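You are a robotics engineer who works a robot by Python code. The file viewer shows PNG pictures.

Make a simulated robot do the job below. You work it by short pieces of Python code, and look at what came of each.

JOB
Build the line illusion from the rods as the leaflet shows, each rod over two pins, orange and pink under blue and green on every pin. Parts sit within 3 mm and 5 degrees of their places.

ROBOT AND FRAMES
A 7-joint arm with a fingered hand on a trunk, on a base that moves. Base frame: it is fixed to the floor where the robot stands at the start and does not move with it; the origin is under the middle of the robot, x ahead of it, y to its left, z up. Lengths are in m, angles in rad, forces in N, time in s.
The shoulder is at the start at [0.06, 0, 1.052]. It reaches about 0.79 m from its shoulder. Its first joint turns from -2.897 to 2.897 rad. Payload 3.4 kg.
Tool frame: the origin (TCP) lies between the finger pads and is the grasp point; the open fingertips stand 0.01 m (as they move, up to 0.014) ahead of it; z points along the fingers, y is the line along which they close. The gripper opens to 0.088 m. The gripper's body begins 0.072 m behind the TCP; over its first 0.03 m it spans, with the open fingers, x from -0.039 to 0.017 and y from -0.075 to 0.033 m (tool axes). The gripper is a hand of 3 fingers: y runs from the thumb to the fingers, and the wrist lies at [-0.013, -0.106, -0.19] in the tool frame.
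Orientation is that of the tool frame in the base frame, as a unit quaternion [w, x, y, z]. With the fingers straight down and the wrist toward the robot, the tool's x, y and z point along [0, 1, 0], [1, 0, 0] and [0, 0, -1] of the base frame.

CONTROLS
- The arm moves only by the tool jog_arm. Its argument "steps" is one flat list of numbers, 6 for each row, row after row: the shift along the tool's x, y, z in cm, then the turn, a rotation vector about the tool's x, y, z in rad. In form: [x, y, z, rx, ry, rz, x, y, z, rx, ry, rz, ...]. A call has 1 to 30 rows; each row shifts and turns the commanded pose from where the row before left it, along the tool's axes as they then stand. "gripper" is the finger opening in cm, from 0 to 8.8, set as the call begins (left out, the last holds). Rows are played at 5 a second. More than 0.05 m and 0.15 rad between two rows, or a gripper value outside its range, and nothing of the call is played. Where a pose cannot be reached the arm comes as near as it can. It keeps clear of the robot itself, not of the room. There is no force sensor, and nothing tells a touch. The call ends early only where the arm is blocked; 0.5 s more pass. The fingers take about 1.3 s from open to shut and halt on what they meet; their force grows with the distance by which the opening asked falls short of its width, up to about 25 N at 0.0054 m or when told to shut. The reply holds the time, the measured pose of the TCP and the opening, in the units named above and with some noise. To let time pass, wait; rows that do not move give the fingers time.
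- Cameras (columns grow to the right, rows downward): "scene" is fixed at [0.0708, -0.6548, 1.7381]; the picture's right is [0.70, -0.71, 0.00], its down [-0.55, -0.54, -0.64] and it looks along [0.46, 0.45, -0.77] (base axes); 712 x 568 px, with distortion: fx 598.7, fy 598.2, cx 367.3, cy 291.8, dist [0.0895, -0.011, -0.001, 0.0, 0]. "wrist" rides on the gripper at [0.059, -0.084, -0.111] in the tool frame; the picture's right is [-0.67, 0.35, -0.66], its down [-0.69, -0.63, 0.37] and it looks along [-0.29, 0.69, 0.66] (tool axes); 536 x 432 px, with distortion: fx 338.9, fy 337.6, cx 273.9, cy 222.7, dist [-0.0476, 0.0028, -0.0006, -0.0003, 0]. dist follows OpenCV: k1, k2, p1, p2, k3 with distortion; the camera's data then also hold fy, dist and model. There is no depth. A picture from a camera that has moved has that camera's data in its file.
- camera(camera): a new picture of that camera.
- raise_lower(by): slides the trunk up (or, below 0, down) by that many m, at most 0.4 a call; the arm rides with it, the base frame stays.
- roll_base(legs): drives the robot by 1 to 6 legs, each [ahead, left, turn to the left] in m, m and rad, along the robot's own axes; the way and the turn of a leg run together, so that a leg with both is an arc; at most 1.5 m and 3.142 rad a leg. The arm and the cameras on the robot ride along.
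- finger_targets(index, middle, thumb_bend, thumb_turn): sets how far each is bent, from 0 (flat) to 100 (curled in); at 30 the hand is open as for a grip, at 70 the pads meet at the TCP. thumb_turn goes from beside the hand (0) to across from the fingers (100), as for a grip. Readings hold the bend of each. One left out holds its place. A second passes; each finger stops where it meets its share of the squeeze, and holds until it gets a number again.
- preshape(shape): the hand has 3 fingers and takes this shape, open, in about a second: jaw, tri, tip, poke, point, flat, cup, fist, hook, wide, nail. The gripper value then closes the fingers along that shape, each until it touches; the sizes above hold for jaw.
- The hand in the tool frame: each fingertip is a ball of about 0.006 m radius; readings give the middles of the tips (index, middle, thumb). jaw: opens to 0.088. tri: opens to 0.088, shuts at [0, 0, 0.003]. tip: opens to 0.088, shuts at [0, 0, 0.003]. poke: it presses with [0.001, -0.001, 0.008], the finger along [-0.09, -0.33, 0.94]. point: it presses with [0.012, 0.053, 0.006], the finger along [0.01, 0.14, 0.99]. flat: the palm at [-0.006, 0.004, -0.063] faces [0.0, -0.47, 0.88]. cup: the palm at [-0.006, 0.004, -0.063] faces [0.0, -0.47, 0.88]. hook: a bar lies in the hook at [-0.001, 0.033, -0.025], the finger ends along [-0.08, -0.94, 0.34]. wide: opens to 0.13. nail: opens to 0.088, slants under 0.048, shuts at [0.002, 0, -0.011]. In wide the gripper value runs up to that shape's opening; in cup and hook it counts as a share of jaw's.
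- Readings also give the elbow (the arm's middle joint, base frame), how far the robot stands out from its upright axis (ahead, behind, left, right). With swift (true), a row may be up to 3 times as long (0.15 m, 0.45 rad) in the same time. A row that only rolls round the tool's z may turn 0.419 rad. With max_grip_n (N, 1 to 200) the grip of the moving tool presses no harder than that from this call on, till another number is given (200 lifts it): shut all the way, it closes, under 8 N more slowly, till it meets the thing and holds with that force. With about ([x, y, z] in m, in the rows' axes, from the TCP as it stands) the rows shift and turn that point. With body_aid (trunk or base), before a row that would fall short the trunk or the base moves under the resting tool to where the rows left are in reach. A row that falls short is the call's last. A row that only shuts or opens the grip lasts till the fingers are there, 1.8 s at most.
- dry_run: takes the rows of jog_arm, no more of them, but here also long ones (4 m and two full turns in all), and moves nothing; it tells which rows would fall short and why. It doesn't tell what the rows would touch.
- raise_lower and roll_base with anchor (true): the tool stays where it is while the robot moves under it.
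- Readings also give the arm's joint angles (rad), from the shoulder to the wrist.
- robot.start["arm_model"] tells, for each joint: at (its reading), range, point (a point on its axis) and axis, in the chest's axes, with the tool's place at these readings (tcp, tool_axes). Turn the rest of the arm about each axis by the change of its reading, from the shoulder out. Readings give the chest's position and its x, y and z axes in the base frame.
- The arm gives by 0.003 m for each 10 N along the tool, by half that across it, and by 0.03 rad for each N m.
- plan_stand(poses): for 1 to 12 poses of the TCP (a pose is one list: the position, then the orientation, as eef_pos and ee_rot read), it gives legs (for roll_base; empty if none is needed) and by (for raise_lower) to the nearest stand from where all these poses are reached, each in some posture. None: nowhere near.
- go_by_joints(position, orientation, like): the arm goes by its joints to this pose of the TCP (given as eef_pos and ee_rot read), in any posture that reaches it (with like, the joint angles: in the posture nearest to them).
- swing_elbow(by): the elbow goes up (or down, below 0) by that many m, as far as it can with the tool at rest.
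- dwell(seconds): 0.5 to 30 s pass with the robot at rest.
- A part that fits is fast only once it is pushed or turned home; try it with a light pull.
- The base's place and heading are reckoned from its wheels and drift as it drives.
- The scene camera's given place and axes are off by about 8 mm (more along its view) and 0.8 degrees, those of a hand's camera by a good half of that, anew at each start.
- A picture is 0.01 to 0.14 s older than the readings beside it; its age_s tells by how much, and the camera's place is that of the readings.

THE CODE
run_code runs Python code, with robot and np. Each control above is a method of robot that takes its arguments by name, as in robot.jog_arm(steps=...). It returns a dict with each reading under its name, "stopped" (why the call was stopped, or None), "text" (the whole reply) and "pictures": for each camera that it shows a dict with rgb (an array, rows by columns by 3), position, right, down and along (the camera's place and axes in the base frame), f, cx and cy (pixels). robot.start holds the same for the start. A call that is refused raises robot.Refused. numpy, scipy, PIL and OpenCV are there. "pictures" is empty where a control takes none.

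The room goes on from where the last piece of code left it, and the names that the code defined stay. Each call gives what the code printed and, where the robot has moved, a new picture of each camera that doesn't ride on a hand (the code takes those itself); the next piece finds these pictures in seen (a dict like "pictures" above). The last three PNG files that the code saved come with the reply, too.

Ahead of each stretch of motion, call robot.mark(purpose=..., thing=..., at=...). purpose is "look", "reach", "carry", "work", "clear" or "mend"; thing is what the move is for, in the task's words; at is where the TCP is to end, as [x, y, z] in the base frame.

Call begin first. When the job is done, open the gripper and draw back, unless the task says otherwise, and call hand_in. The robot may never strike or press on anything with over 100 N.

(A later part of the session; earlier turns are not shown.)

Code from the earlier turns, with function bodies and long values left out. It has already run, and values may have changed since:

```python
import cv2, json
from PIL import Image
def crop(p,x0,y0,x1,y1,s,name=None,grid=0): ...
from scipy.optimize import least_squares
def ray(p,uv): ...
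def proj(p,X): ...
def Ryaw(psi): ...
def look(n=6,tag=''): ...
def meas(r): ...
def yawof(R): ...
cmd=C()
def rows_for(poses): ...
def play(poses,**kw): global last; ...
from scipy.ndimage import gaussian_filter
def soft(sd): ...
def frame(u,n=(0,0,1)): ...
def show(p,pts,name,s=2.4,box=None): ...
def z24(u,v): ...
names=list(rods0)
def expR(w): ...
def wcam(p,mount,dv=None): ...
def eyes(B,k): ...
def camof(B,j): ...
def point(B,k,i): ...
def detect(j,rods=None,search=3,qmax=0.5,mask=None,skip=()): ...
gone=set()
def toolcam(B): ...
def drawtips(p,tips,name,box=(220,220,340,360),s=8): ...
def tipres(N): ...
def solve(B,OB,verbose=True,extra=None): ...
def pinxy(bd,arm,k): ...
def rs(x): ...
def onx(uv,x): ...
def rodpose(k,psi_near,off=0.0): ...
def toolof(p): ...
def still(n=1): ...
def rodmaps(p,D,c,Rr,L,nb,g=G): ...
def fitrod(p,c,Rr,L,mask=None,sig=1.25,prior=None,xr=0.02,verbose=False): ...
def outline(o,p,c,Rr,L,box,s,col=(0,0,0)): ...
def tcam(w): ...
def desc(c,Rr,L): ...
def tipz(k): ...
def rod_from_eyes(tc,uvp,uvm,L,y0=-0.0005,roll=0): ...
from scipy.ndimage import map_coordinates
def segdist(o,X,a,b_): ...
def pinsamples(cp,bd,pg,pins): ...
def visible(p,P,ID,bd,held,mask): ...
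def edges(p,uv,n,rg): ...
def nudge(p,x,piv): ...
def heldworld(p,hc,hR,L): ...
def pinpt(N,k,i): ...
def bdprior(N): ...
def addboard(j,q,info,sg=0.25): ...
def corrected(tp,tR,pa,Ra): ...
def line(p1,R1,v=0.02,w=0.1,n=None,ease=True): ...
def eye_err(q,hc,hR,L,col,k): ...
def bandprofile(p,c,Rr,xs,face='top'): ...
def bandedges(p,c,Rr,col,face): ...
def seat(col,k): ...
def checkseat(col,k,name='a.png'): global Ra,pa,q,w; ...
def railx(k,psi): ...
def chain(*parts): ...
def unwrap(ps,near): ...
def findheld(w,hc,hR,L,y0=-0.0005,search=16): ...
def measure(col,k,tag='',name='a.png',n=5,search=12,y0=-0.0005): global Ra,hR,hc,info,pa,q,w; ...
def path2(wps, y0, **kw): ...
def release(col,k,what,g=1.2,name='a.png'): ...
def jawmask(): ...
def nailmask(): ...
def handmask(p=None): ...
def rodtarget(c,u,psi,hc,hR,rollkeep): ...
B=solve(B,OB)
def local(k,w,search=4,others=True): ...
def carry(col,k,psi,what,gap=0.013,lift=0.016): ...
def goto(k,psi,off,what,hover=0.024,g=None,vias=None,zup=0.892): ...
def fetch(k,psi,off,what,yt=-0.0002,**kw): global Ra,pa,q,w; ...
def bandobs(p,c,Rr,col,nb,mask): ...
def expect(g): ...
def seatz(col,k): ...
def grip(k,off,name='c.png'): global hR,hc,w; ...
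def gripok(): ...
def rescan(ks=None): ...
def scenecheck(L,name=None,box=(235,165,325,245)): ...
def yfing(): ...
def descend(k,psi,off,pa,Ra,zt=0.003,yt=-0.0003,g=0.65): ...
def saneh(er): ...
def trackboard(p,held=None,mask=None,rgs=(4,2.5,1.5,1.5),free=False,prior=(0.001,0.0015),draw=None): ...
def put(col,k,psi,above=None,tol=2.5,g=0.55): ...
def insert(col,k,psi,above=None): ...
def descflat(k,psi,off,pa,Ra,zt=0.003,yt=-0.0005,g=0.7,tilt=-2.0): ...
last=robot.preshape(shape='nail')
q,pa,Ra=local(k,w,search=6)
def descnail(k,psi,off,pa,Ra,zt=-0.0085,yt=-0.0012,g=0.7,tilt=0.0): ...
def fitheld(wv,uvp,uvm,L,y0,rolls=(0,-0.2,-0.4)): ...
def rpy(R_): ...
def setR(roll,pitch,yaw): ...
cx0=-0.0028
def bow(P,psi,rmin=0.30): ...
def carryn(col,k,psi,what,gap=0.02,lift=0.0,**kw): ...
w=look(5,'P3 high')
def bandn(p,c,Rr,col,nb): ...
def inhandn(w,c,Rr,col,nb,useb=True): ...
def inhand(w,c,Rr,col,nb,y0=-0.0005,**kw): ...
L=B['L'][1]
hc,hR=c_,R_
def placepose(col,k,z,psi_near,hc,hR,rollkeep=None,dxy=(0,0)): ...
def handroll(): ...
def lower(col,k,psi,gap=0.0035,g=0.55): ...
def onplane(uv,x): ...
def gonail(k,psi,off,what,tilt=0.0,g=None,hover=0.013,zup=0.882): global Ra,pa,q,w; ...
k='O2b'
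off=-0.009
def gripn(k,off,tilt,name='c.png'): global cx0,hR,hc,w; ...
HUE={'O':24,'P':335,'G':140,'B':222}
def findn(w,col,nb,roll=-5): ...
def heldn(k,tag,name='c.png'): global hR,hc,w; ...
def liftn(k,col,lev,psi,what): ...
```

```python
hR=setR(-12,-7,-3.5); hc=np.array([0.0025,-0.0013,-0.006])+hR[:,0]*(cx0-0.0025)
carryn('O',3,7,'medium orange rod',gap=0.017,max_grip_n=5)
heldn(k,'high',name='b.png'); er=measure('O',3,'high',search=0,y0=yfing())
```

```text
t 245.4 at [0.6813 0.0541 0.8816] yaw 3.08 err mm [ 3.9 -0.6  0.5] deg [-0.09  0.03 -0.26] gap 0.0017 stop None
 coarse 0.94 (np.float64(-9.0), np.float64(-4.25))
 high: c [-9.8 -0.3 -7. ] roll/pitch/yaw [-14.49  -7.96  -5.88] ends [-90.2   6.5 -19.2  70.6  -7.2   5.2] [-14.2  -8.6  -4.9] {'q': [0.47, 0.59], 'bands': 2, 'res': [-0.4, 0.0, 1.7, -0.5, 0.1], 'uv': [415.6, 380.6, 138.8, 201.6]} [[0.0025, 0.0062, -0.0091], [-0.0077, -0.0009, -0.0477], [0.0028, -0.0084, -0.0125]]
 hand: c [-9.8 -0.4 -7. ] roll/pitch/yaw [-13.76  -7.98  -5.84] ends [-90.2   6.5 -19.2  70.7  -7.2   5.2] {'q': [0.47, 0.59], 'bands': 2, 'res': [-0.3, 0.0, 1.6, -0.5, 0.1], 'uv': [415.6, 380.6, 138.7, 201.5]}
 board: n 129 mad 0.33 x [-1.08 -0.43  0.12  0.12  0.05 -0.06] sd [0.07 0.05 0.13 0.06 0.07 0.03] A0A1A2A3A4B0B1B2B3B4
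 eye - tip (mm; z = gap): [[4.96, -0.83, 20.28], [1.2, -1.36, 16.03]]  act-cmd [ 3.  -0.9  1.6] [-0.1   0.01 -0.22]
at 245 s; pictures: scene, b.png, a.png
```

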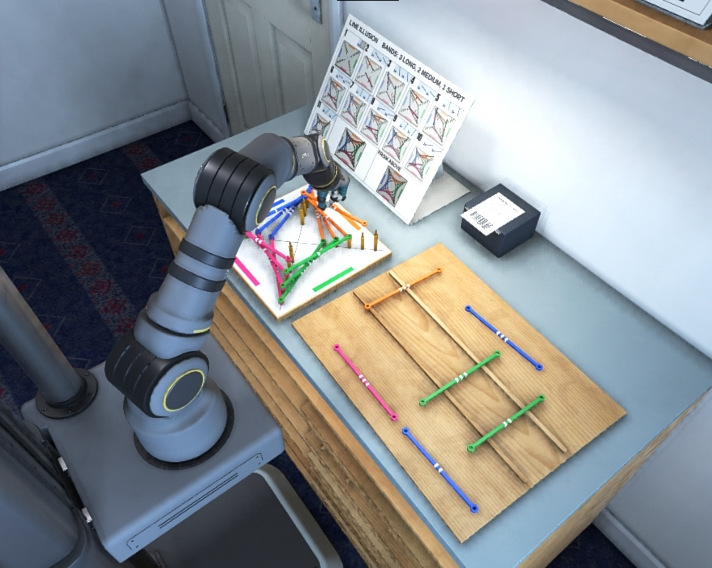

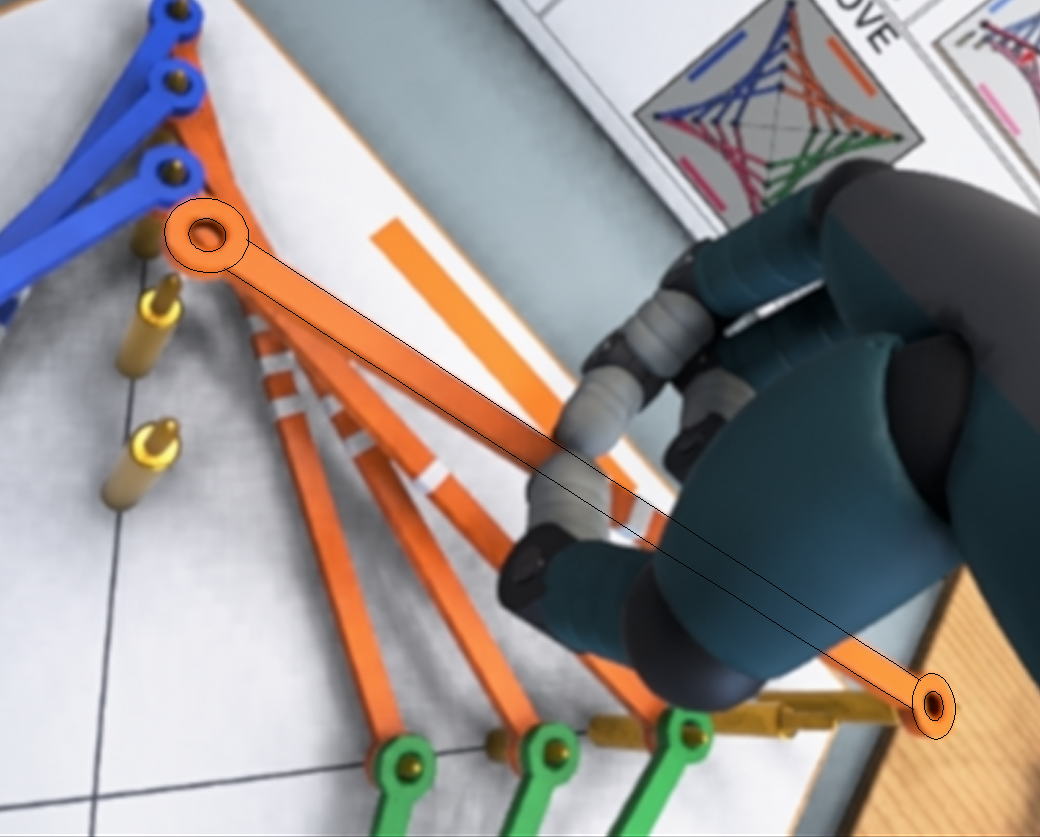

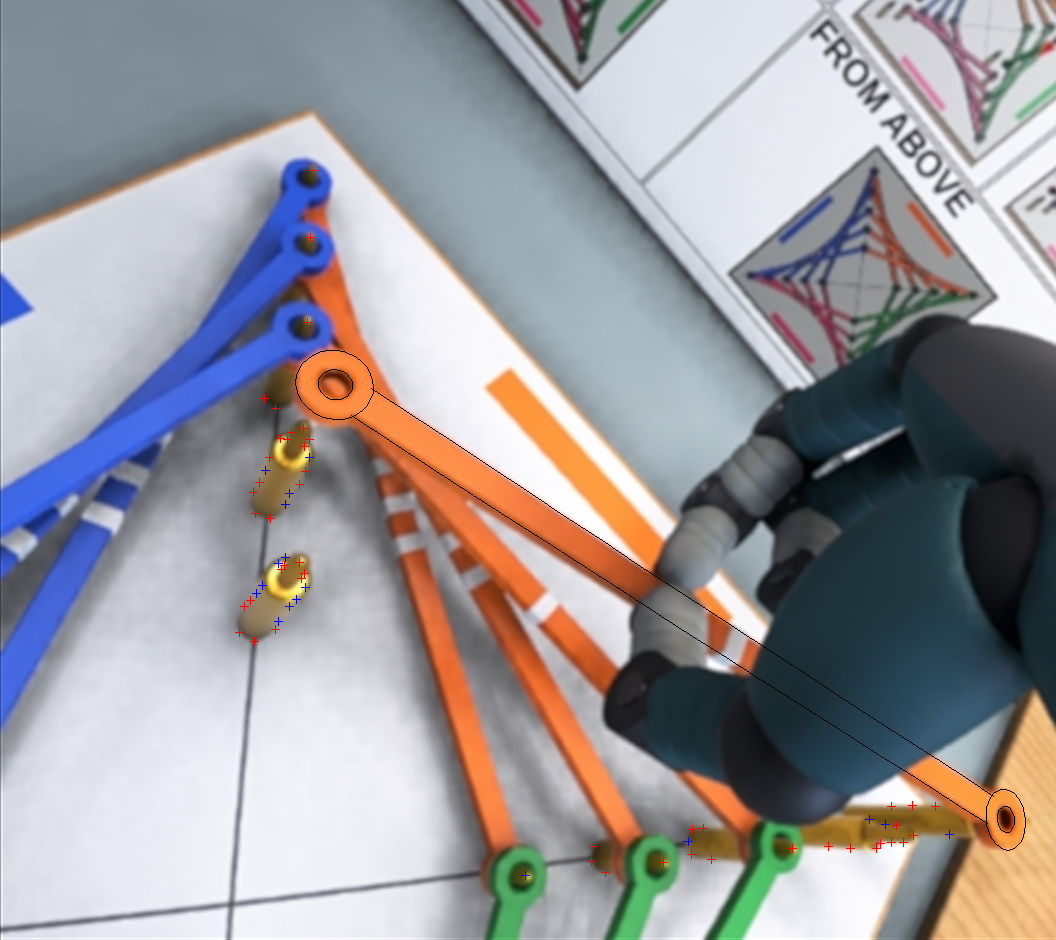

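```python
lower('O',3,7,gap=0.0035,g=0.75)
er=measure('O',3,'low',search=8,y0=yfing()); print(last['fingertips'])
scenecheck(L,'b.png',box=(285,175,385,255))
```

```text
t 246.1 at [0.678  0.0556 0.8684] yaw 2.24 err mm [ 3.2 -0.2  1.3] deg [-0.15  0.15  0.08] gap 0.0017 stop None
 hand: c [-9.6 -0.6 -7.2] roll/pitch/yaw [-9.61 -8.4  -5.44] ends [-90.    6.1 -19.7  70.8  -7.2   5.3] {'q': [0.42, 0.45], 'bands': 2, 'res': [0.1, -0.1, 1.4, -0.5, 0.1], 'uv': [416.2, 380.9, 138.2, 201.3]}
 board: n 116 mad 0.25 x [-0.47 -0.22  0.05  0.19  0.03 -0.06] sd [0.05 0.04 0.11 0.05 0.06 0.03] A0A1A2A3A4B0B1B2B3B4
 eye - tip (mm; z = gap): [[0.58, 0.23, 4.26], [0.27, 0.2, 3.53]]  act-cmd [ 3.  -0.8  1.5] [-0.13  0.3  -0.  ]
[[0.0025, 0.0062, -0.0091], [-0.0077, -0.0009, -0.0477], [0.0028, -0.0084, -0.0125]]
  scene eye 0 [-0.3  1.2] 0.37
  scene eye 1 [1.  2.5] 0.45
at 246 s; pictures: scene, a.png, b.png
```

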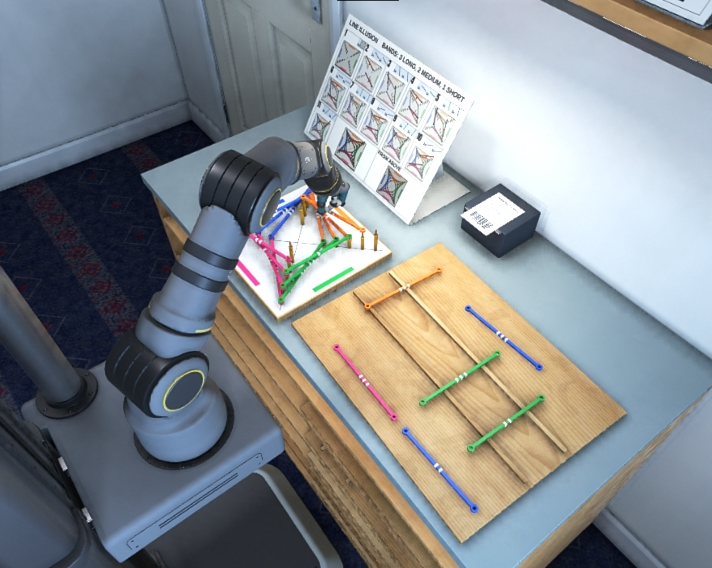

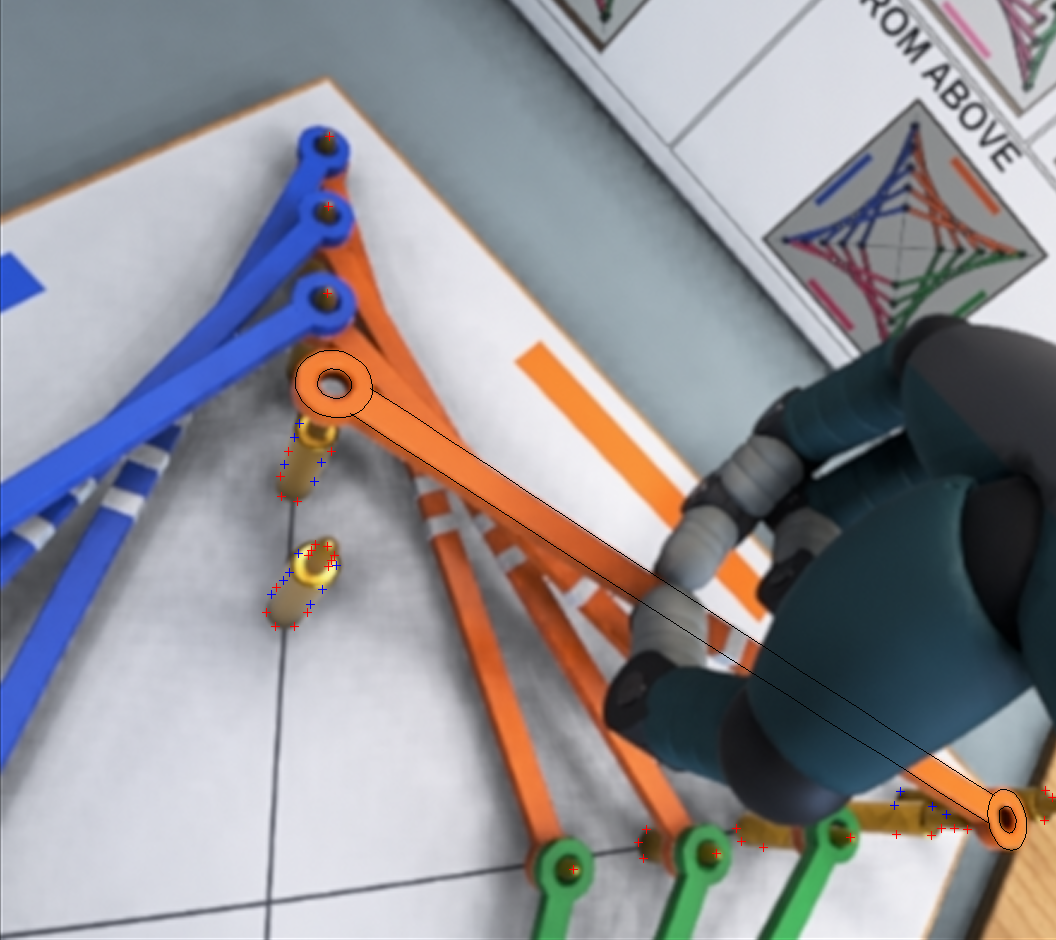

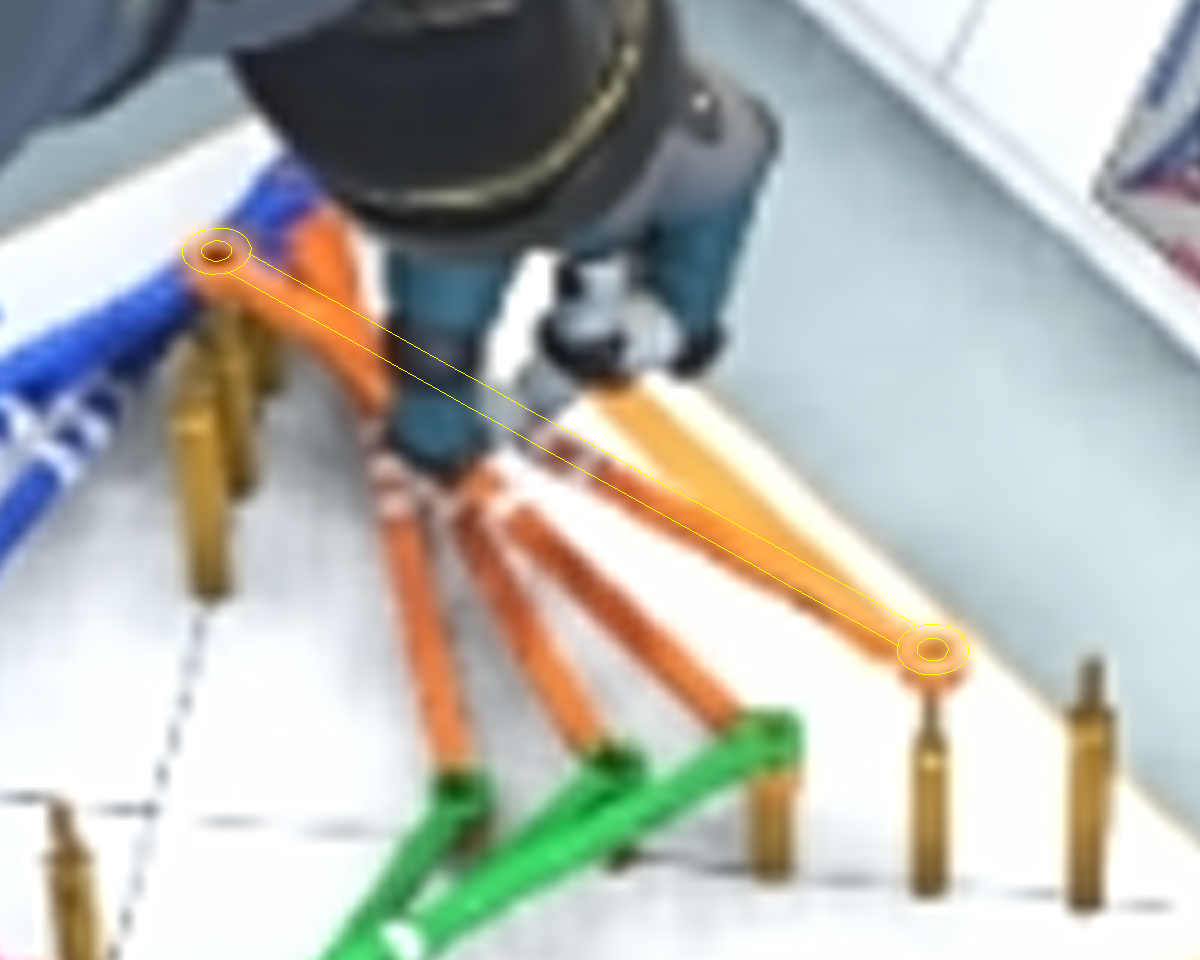

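```python
insert('O',3,7,above=0.0035); er=measure('O',3,'in',search=8,y0=yfing()); print(last['fingertips'])
```

```text
t 247.2 at [0.6776 0.0552 0.8521] yaw 2.24 err mm [ 3.1 -0.5 -0.3] deg [-0.15  0.15  0.15] gap 0.0018 stop None
 hand: c [-9.6 -0.5 -7.1] roll/pitch/yaw [-12.59  -7.87  -5.51] ends [-90.1   6.1 -19.   70.9  -7.    4.8] {'q': [0.45, 0.4], 'bands': 2, 'res': [0.0, -0.0, 1.5, -0.6, 0.2], 'uv': [415.2, 381.2, 138.9, 200.4]}
 board: n 91 mad 0.26 x [-0.22 -0.45 -0.44  0.12  0.05 -0.1 ] sd [0.05 0.03 0.1  0.05 0.06 0.03] A0A1A2A3A4B0B1B2B3B4
 eye - tip (mm; z = gap): [[-0.03, 0.42, -12.34], [-0.14, 0.42, -12.07]]  act-cmd [ 2.7 -0.4  0.2] [-0.17  0.3   0.18]
[[0.0025, 0.0062, -0.0091], [-0.0077, -0.0009, -0.0477], [0.0028, -0.0084, -0.0125]]
at 247 s; pictures: scene, a.png
```

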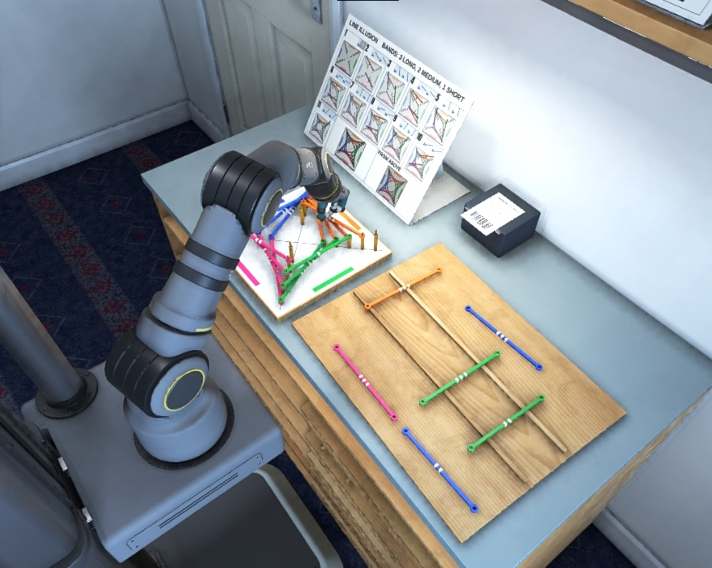

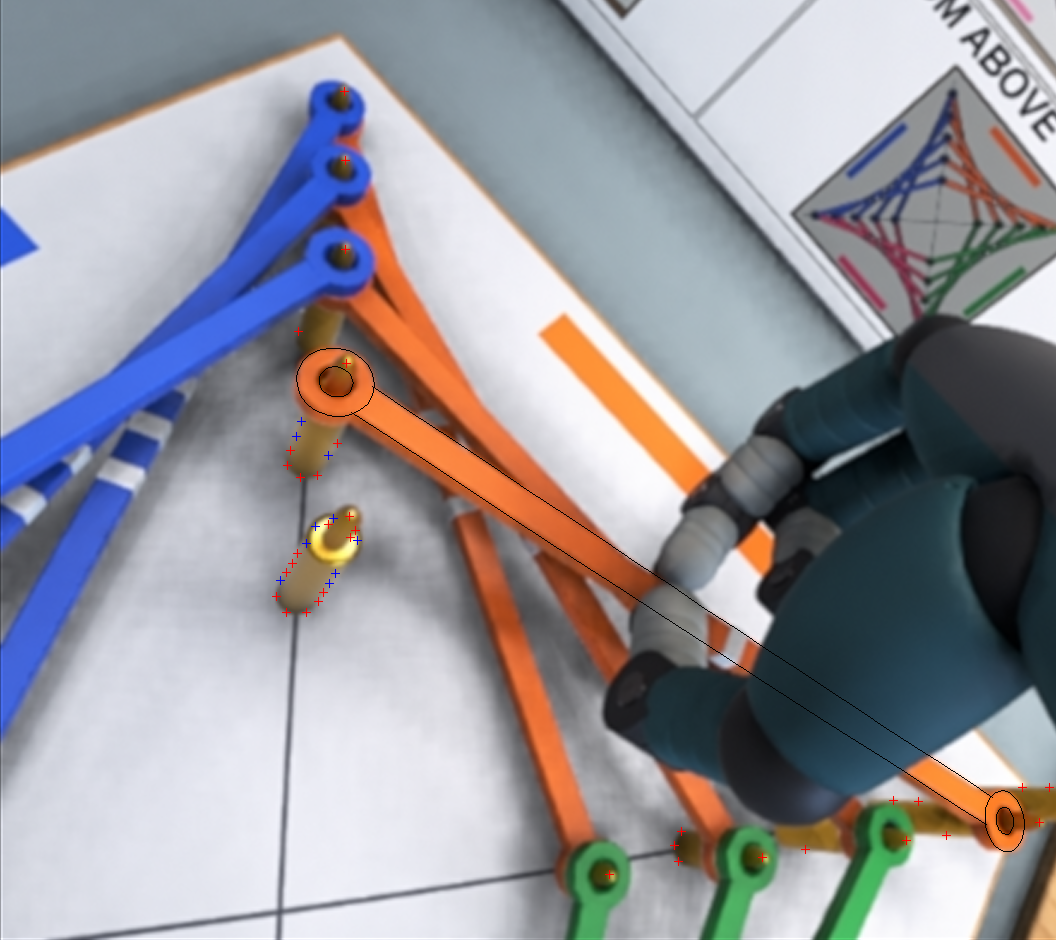

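```python
release('O',3,'medium orange rod',g=1.3,name='b.png'); rescan()
```

```text
t 248.6 at [0.6778 0.0565 0.8525] yaw 2.24 err mm [3.3 0.8 0.1] deg [-0.15  0.15  0.15] gap 0.0129 stop None
 seat: eye offsets across the sight, mm [([0.1, -1.2], 0.42), ([0.3, -0.3], 0.46)] board n 100 mad 0.25
O3a hidden; G3a 0.3; G2b 0.5; P3b 0.2; B2b 0.1; B3a 0.2;
at 249 s; pictures: scene, b.png
```

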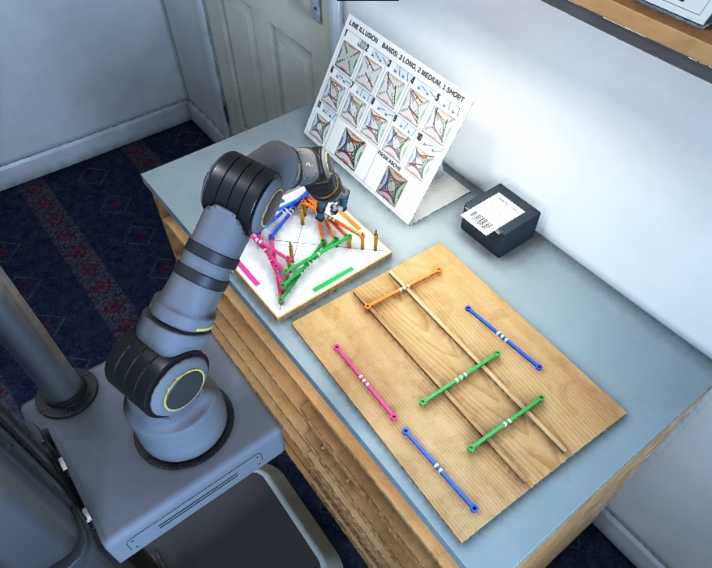

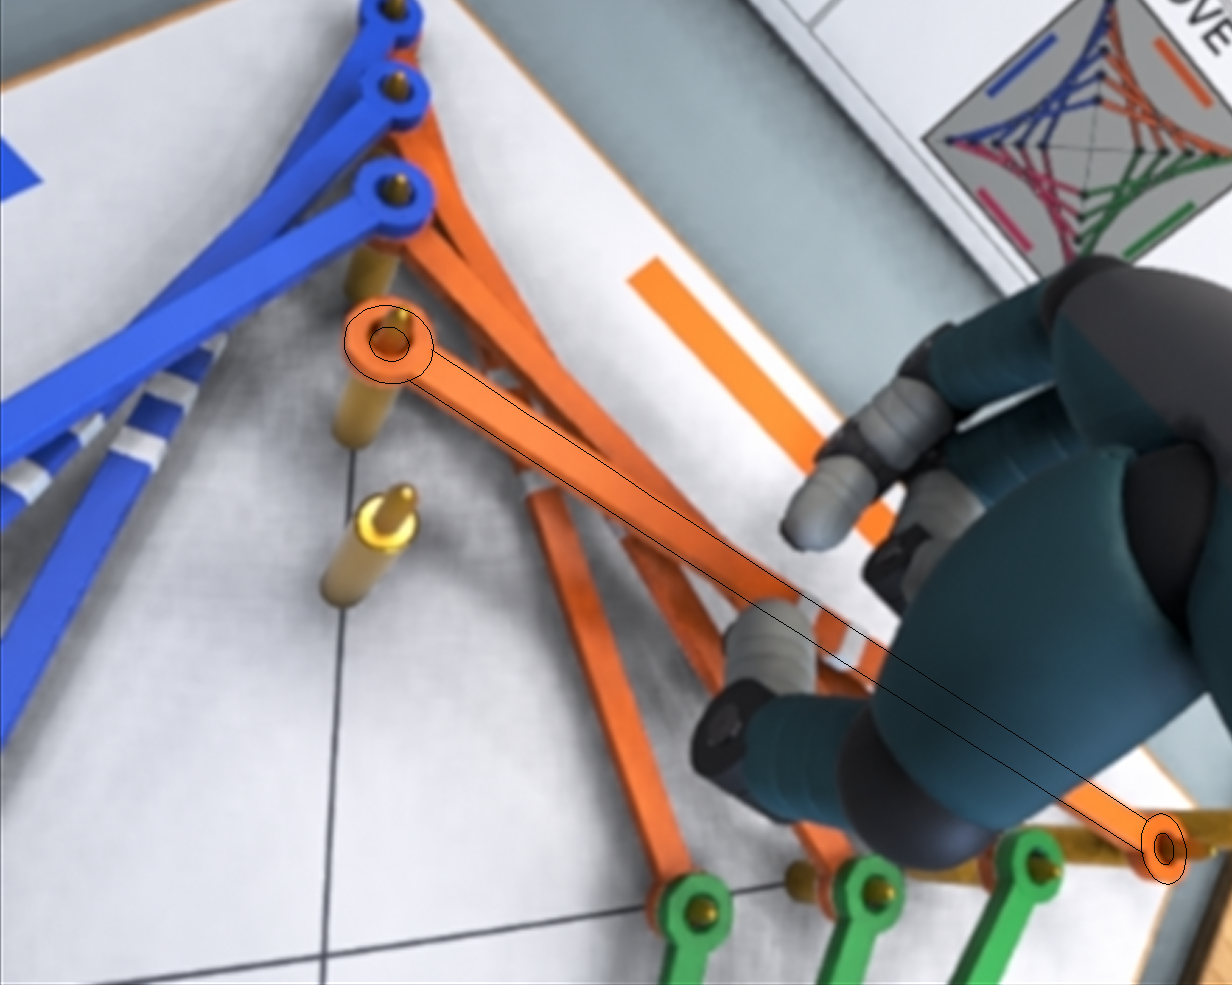

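```python
k='B2b'; off=-0.009
gonail(k,-7,off,'medium blue rod',tilt=4.0)
```

```text
t 253.4 at [ 0.4375 -0.4546  0.8254] yaw -7.31 err mm [2.6 1.6 1.6] deg [-0.07  0.39 -0.22] gap 0.0134 stop None
 local: [(('B2b', 0), [-0.0, 0.0]), (('B2b', 1), [-0.0, -0.0])] 4 rod in tool [ 71.4  -1.6  13.9 -91.8  -1.   14.1] act-cmd [2.5 0.9 0.9]
[[0.0019, 0.0129, -0.0104], [-0.0064, -0.0028, -0.04], [0.002, -0.0133, -0.0114]] 4.0
at 253 s; pictures: scene, c.png
```

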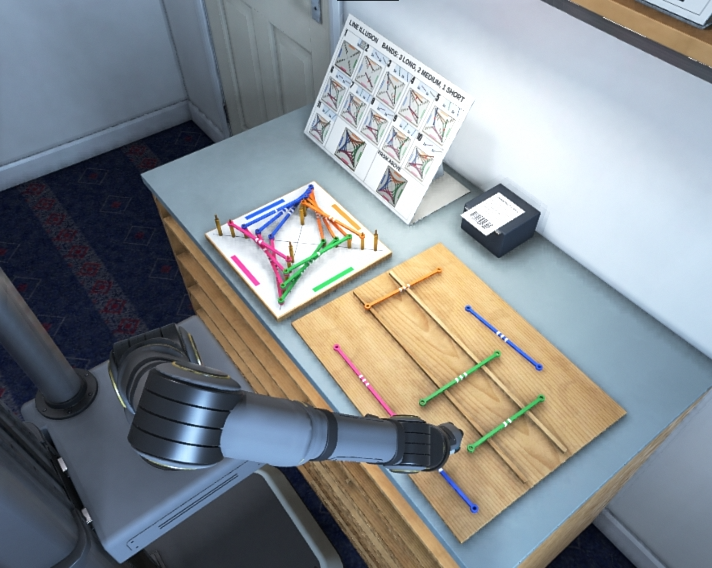

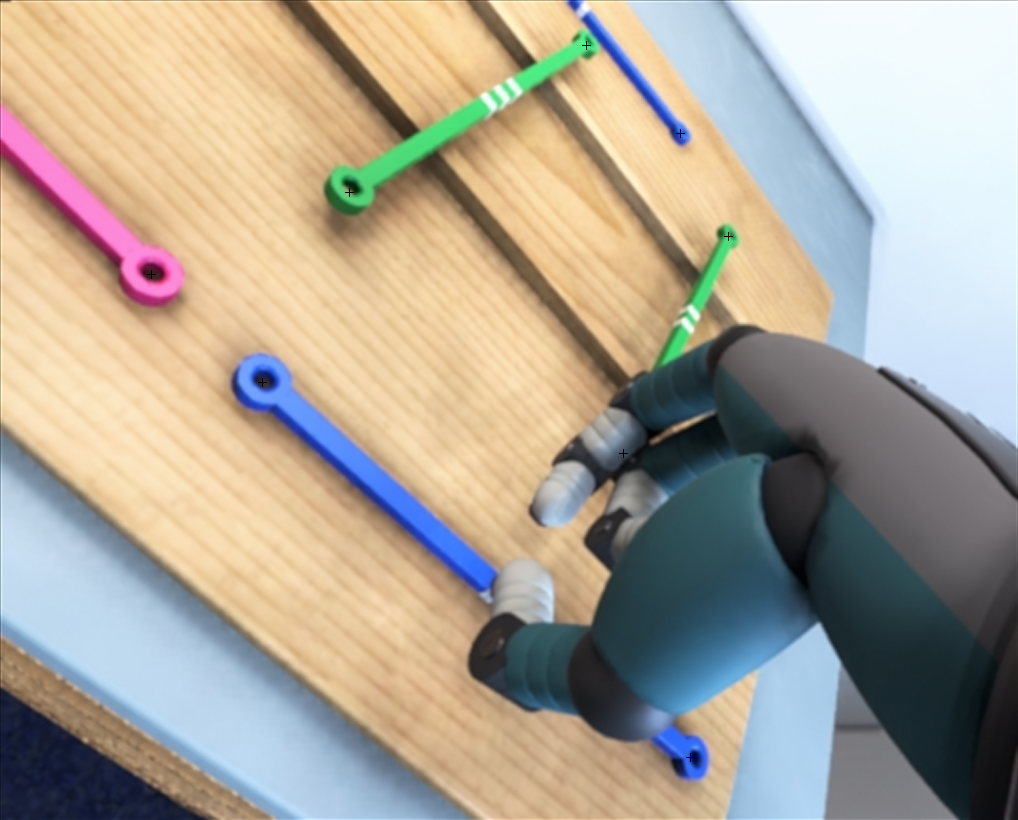

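```python
descnail(k,-7,off,pa,Ra,zt=-0.0085,yt=-0.0012,tilt=4.0,g=0.7)
play(still(1),gripper=0,max_grip_n=5); gripn(k,off,4.0,name='b.png')
assert abs(hc[2]+0.0073)<0.0015 and abs(hc[1]+0.0015)<0.002
liftn(k,'B',3,69,'medium blue rod')
```

```text
t 254.5 at [ 0.4356 -0.4561  0.804 ] yaw -7.23 err mm [2.1 0.7 2.4] deg [-0.16  0.31 -0.3 ] gap 0.014 stop None
t 255.5 at [ 0.4356 -0.4563  0.8035] yaw -7.31 err mm [2.1 0.5 1.9] deg [-0.01  0.14 -0.39] gap 0.0045 stop None
 grip: c [-8.5 -0.6 -7.5] roll/pitch/yaw [-4.   -0.   -0.56] ends [-90.1   0.2  -7.5  73.2  -1.4  -7.4] [(0, 0.21), (1, 0.18)] free fit [-8.6 -1.8 -9. ] bands [-0.36, -0.27] [[0.0032, 0.0073, -0.0111], [-0.0071, -0.0025, -0.0411], [0.0017, -0.008, -0.0122]]
t 256.7 at [ 0.4362 -0.4552  0.834 ] yaw -7.23 err mm [2.7 1.6 0.4] deg [-0.16  0.31 -0.3 ] gap 0.0025 stop None
 coarse 0.97 (np.float64(-9.0), np.float64(-5.0))
 lift: c [-8.5 -0.6 -6.8] roll/pitch/yaw [-3.17 -7.71 -5.75] ends [-89.    7.2 -18.   72.   -8.5   4.3] [-2.8 -7.9 -5.6] {'q': [0.35, 0.2], 'bands': 2, 'res': [-0.1, -0.3, 1.5, -0.1, -0.2], 'uv': [412.4, 378.2, 135.0, 200.2]} [[0.0025, 0.006, -0.01], [-0.0071, -0.003, -0.0452], [0.0017, -0.008, -0.0122]]
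at 257 s; pictures: scene, b.png, c.png
```

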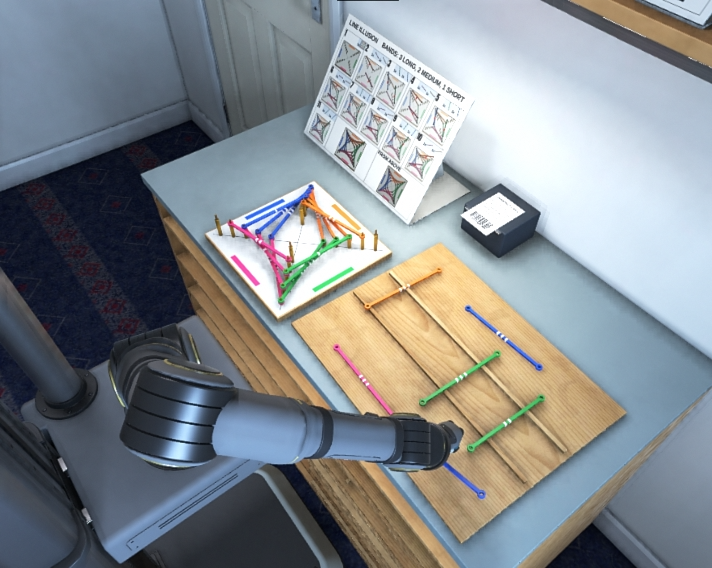

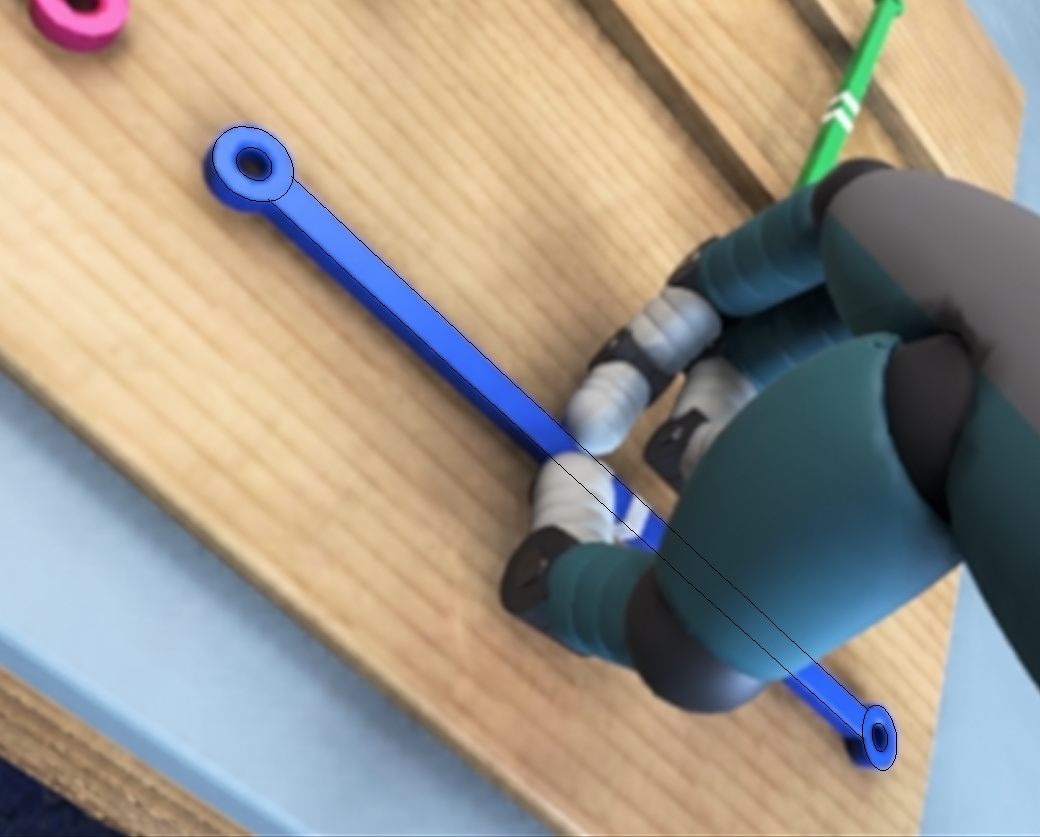

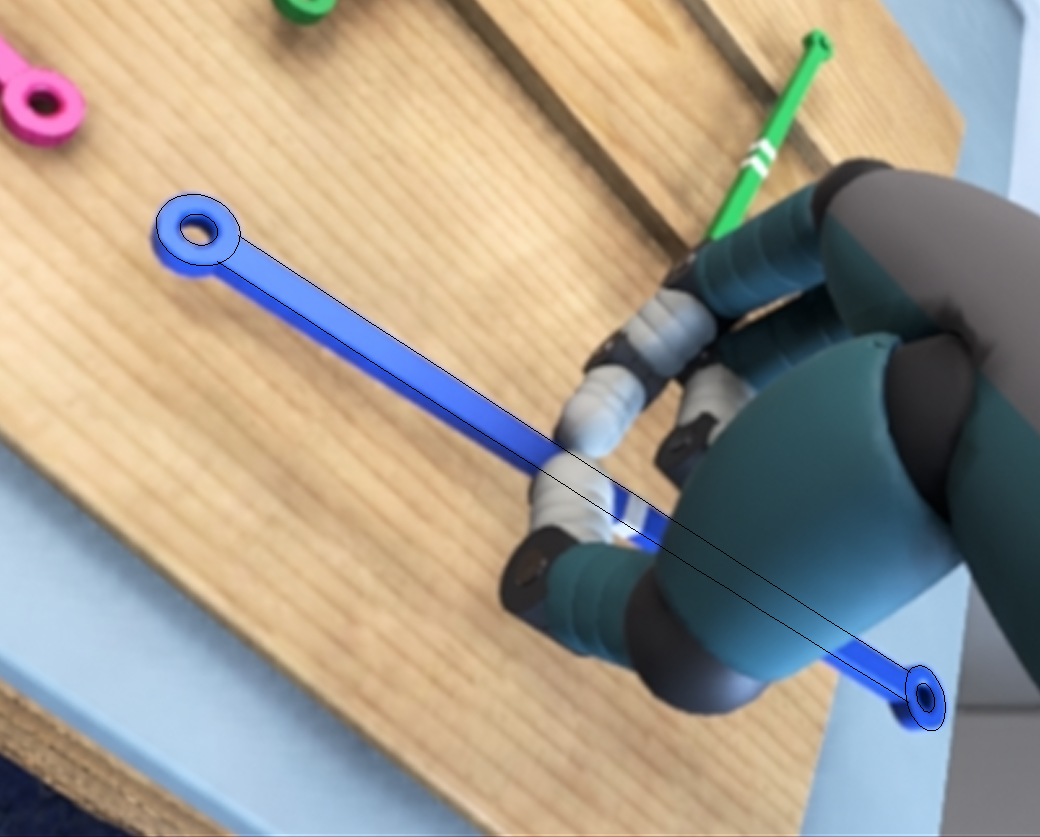

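```python
hR=setR(-5,-8.5,-5.4); hc=np.array([0.0025,-0.0015,-0.0053])+hR[:,0]*(cx0-0.0025)
carryn('B',3,69,'medium blue rod',gap=0.016,max_grip_n=5)
heldn(k,'high',name='b.png'); er=measure('B',3,'high',search=0,y0=yfing())
```

```text
t 261.7 at [0.587  0.1584 0.8792] yaw 63.41 err mm [ 2.8 -0.7 -1.6] deg [-0.22 -0.08 -0.  ] gap 0.0013 stop None
 coarse 0.96 (np.float64(-11.0), np.float64(-3.5))
 high: c [-8.7 -1.  -7.1] roll/pitch/yaw [-15.21 -10.79  -4.43] ends [-88.6   3.2 -23.   71.3  -5.2   8.9] [-15.  -11.2  -3. ] {'q': [0.28, 0.43], 'bands': 2, 'res': [-0.4, -0.1, 1.9, -0.7, 0.3], 'uv': [420.3, 384.5, 137.2, 201.2]} [[0.0025, 0.006, -0.01], [-0.0069, -0.0033, -0.0477], [0.0018, -0.0084, -0.0104]]
 hand: c [-8.7 -1.  -7.1] roll/pitch/yaw [-15.02 -10.78  -4.41] ends [-88.6   3.2 -23.   71.3  -5.2   8.8] {'q': [0.28, 0.43], 'bands': 2, 'res': [-0.4, -0.1, 1.9, -0.7, 0.3], 'uv': [420.3, 384.5, 137.1, 201.2]}
 board: n 111 mad 0.27 x [ 0.93 -1.31 -0.85 -0.03  0.04  0.08] sd [0.06 0.08 0.12 0.07 0.06 0.04] A3A4D0D1D2D3D4
 eye - tip (mm; z = gap): [[1.83, -4.21, 19.2], [4.37, 1.43, 10.59]]  act-cmd [ 3.  -0.8 -1.3] [-0.08 -0.1  -0.  ]
at 262 s; pictures: scene, b.png, a.png
```

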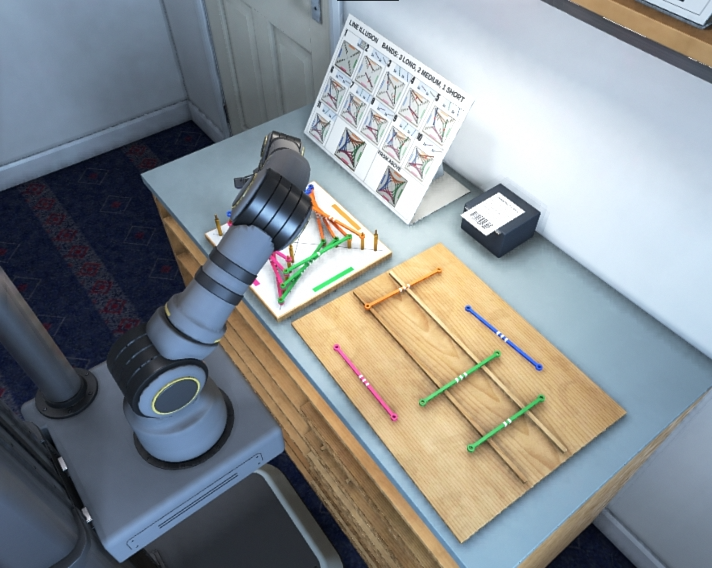

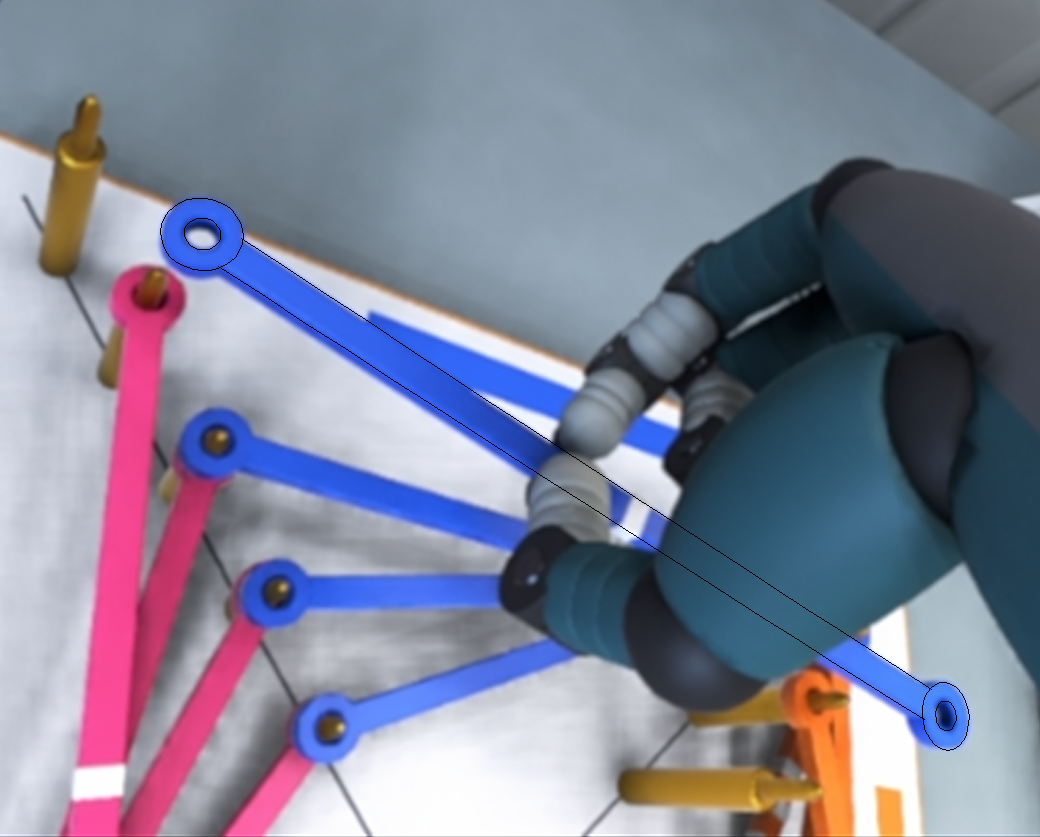

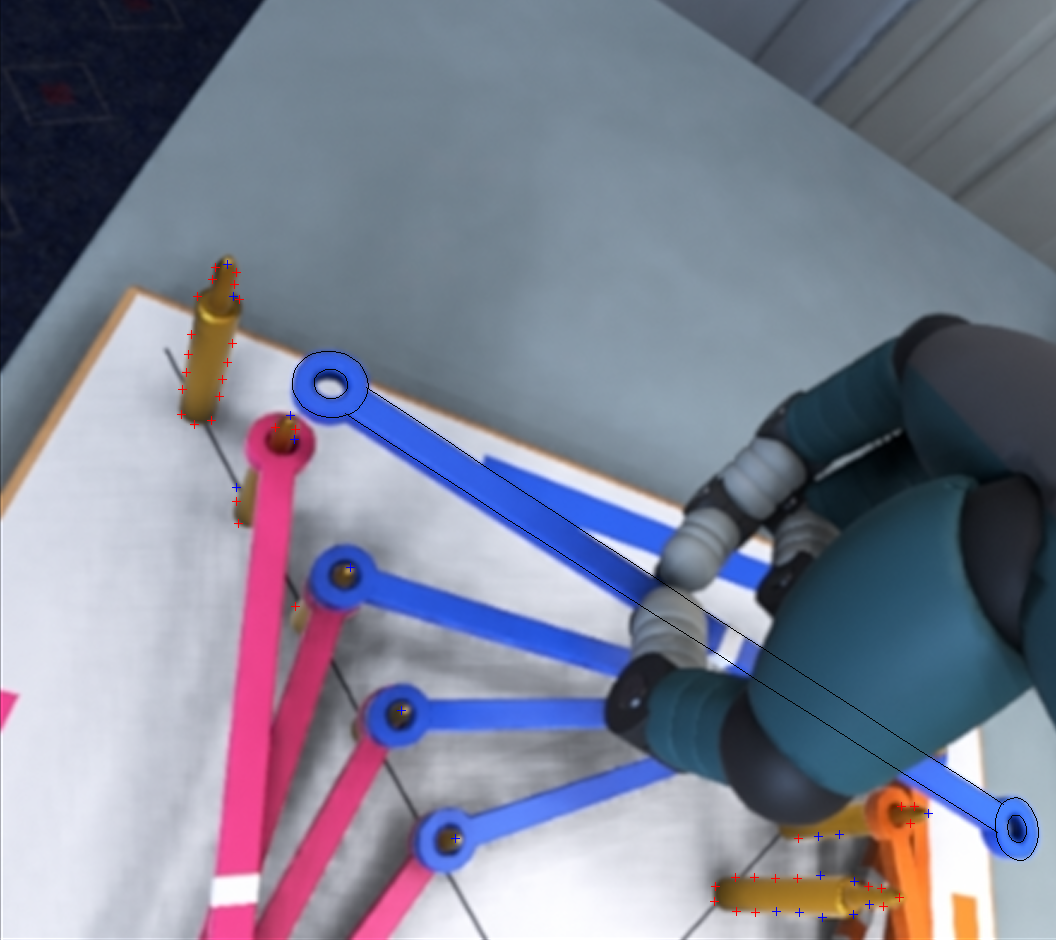

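```python
tp,tR=placepose('B',3,seatz('B',3)+0.002,69,hc,hR); print(robot.dry_run(steps=rows_for([(tp,tR)]))['text'])
lower('B',3,69,gap=0.004,g=0.6)
er=measure('B',3,'low',search=8,y0=yfing()); print(last['fingertips'])
```

```text
every row is in reach
fingertips at the last pose, as now bent (base frame): [[0.589, 0.166, 0.866], [0.604, 0.158, 0.903], [0.584, 0.153, 0.87]]
t 262.8 at [0.5853 0.1595 0.8686] yaw 65.79 err mm [ 4.1 -0.1 -1.1] deg [-0.03  0.16 -0.09] gap 0.0013 stop None
 hand: c [-8.7 -1.1 -7. ] roll/pitch/yaw [-14.06 -10.71  -4.76] ends [-88.7   3.7 -22.8  71.2  -5.9   8.9] {'q': [0.45, 0.33], 'bands': 2, 'res': [-0.5, -0.2, 2.0, -0.4, 0.0], 'uv': [420.1, 383.5, 136.2, 202.3]}
 board: n 89 mad 0.35 x [ 0.77 -0.57  0.93 -0.08 -0.03  0.09] sd [0.08 0.08 0.15 0.07 0.06 0.04] A2A3A4D0D1D2D4
 eye - tip (mm; z = gap): [[1.28, 1.32, 3.34], [0.79, 0.07, 3.97]]  act-cmd [ 3.3  0.1 -0.9] [-0.19  0.09  0.  ]
[[0.0025, 0.006, -0.01], [-0.0069, -0.0033, -0.0477], [0.0018, -0.0084, -0.0104]]
at 263 s; pictures: scene, a.png
```

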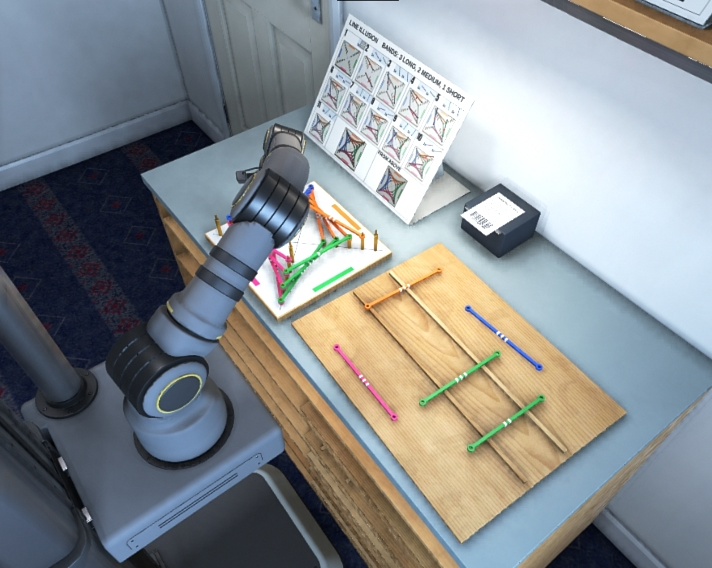

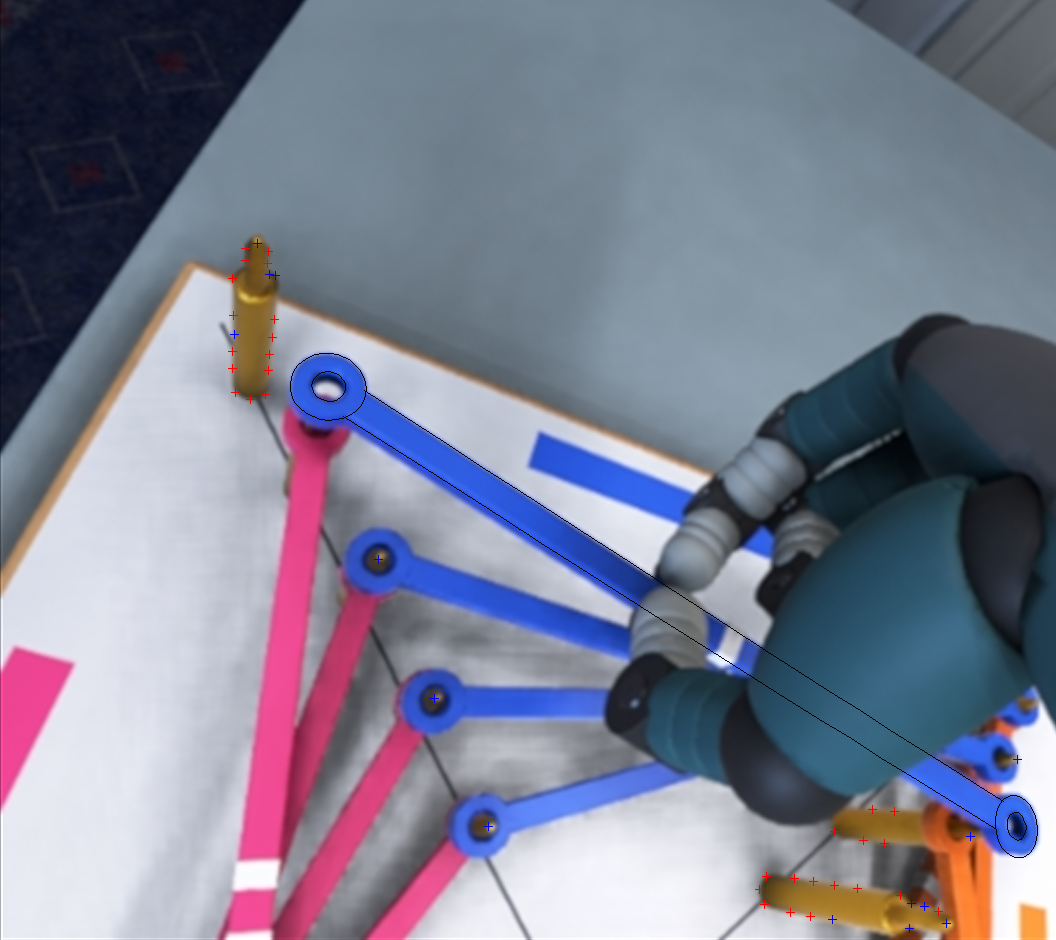

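```python
insert('B',3,69,above=0.0015); er=measure('B',3,'in',search=8,y0=yfing()); print(last['fingertips'])
```

```text
t 264.0 at [0.5842 0.1587 0.857 ] yaw 65.32 err mm [ 3.8 -0.4 -0.6] deg [-0.2   0.17 -0.24] gap 0.0013 stop None
 hand: c [-8.7 -1.  -7.1] roll/pitch/yaw [-14.52 -10.94  -5.02] ends [-88.5   4.  -23.4  71.2  -6.1   9.1] {'q': [0.46, 0.45], 'bands': 2, 'res': [-0.4, -0.3, 1.9, -0.3, -0.0], 'uv': [421.0, 382.7, 135.8, 203.0]}
 board: n 91 mad 0.22 x [ 0.27 -0.06  0.08 -0.02  0.02  0.03] sd [0.06 0.07 0.1  0.07 0.06 0.04] A3A4D0D1D2D4
 eye - tip (mm; z = gap): [[-0.26, 0.06, -7.7], [-0.56, -0.68, -7.84]]  act-cmd [ 2.7 -0.4 -0.3] [-0.18  0.05 -0.12]
[[0.0025, 0.006, -0.01], [-0.0069, -0.0033, -0.0477], [0.0018, -0.0084, -0.0104]]
at 264 s; pictures: scene, a.png
```

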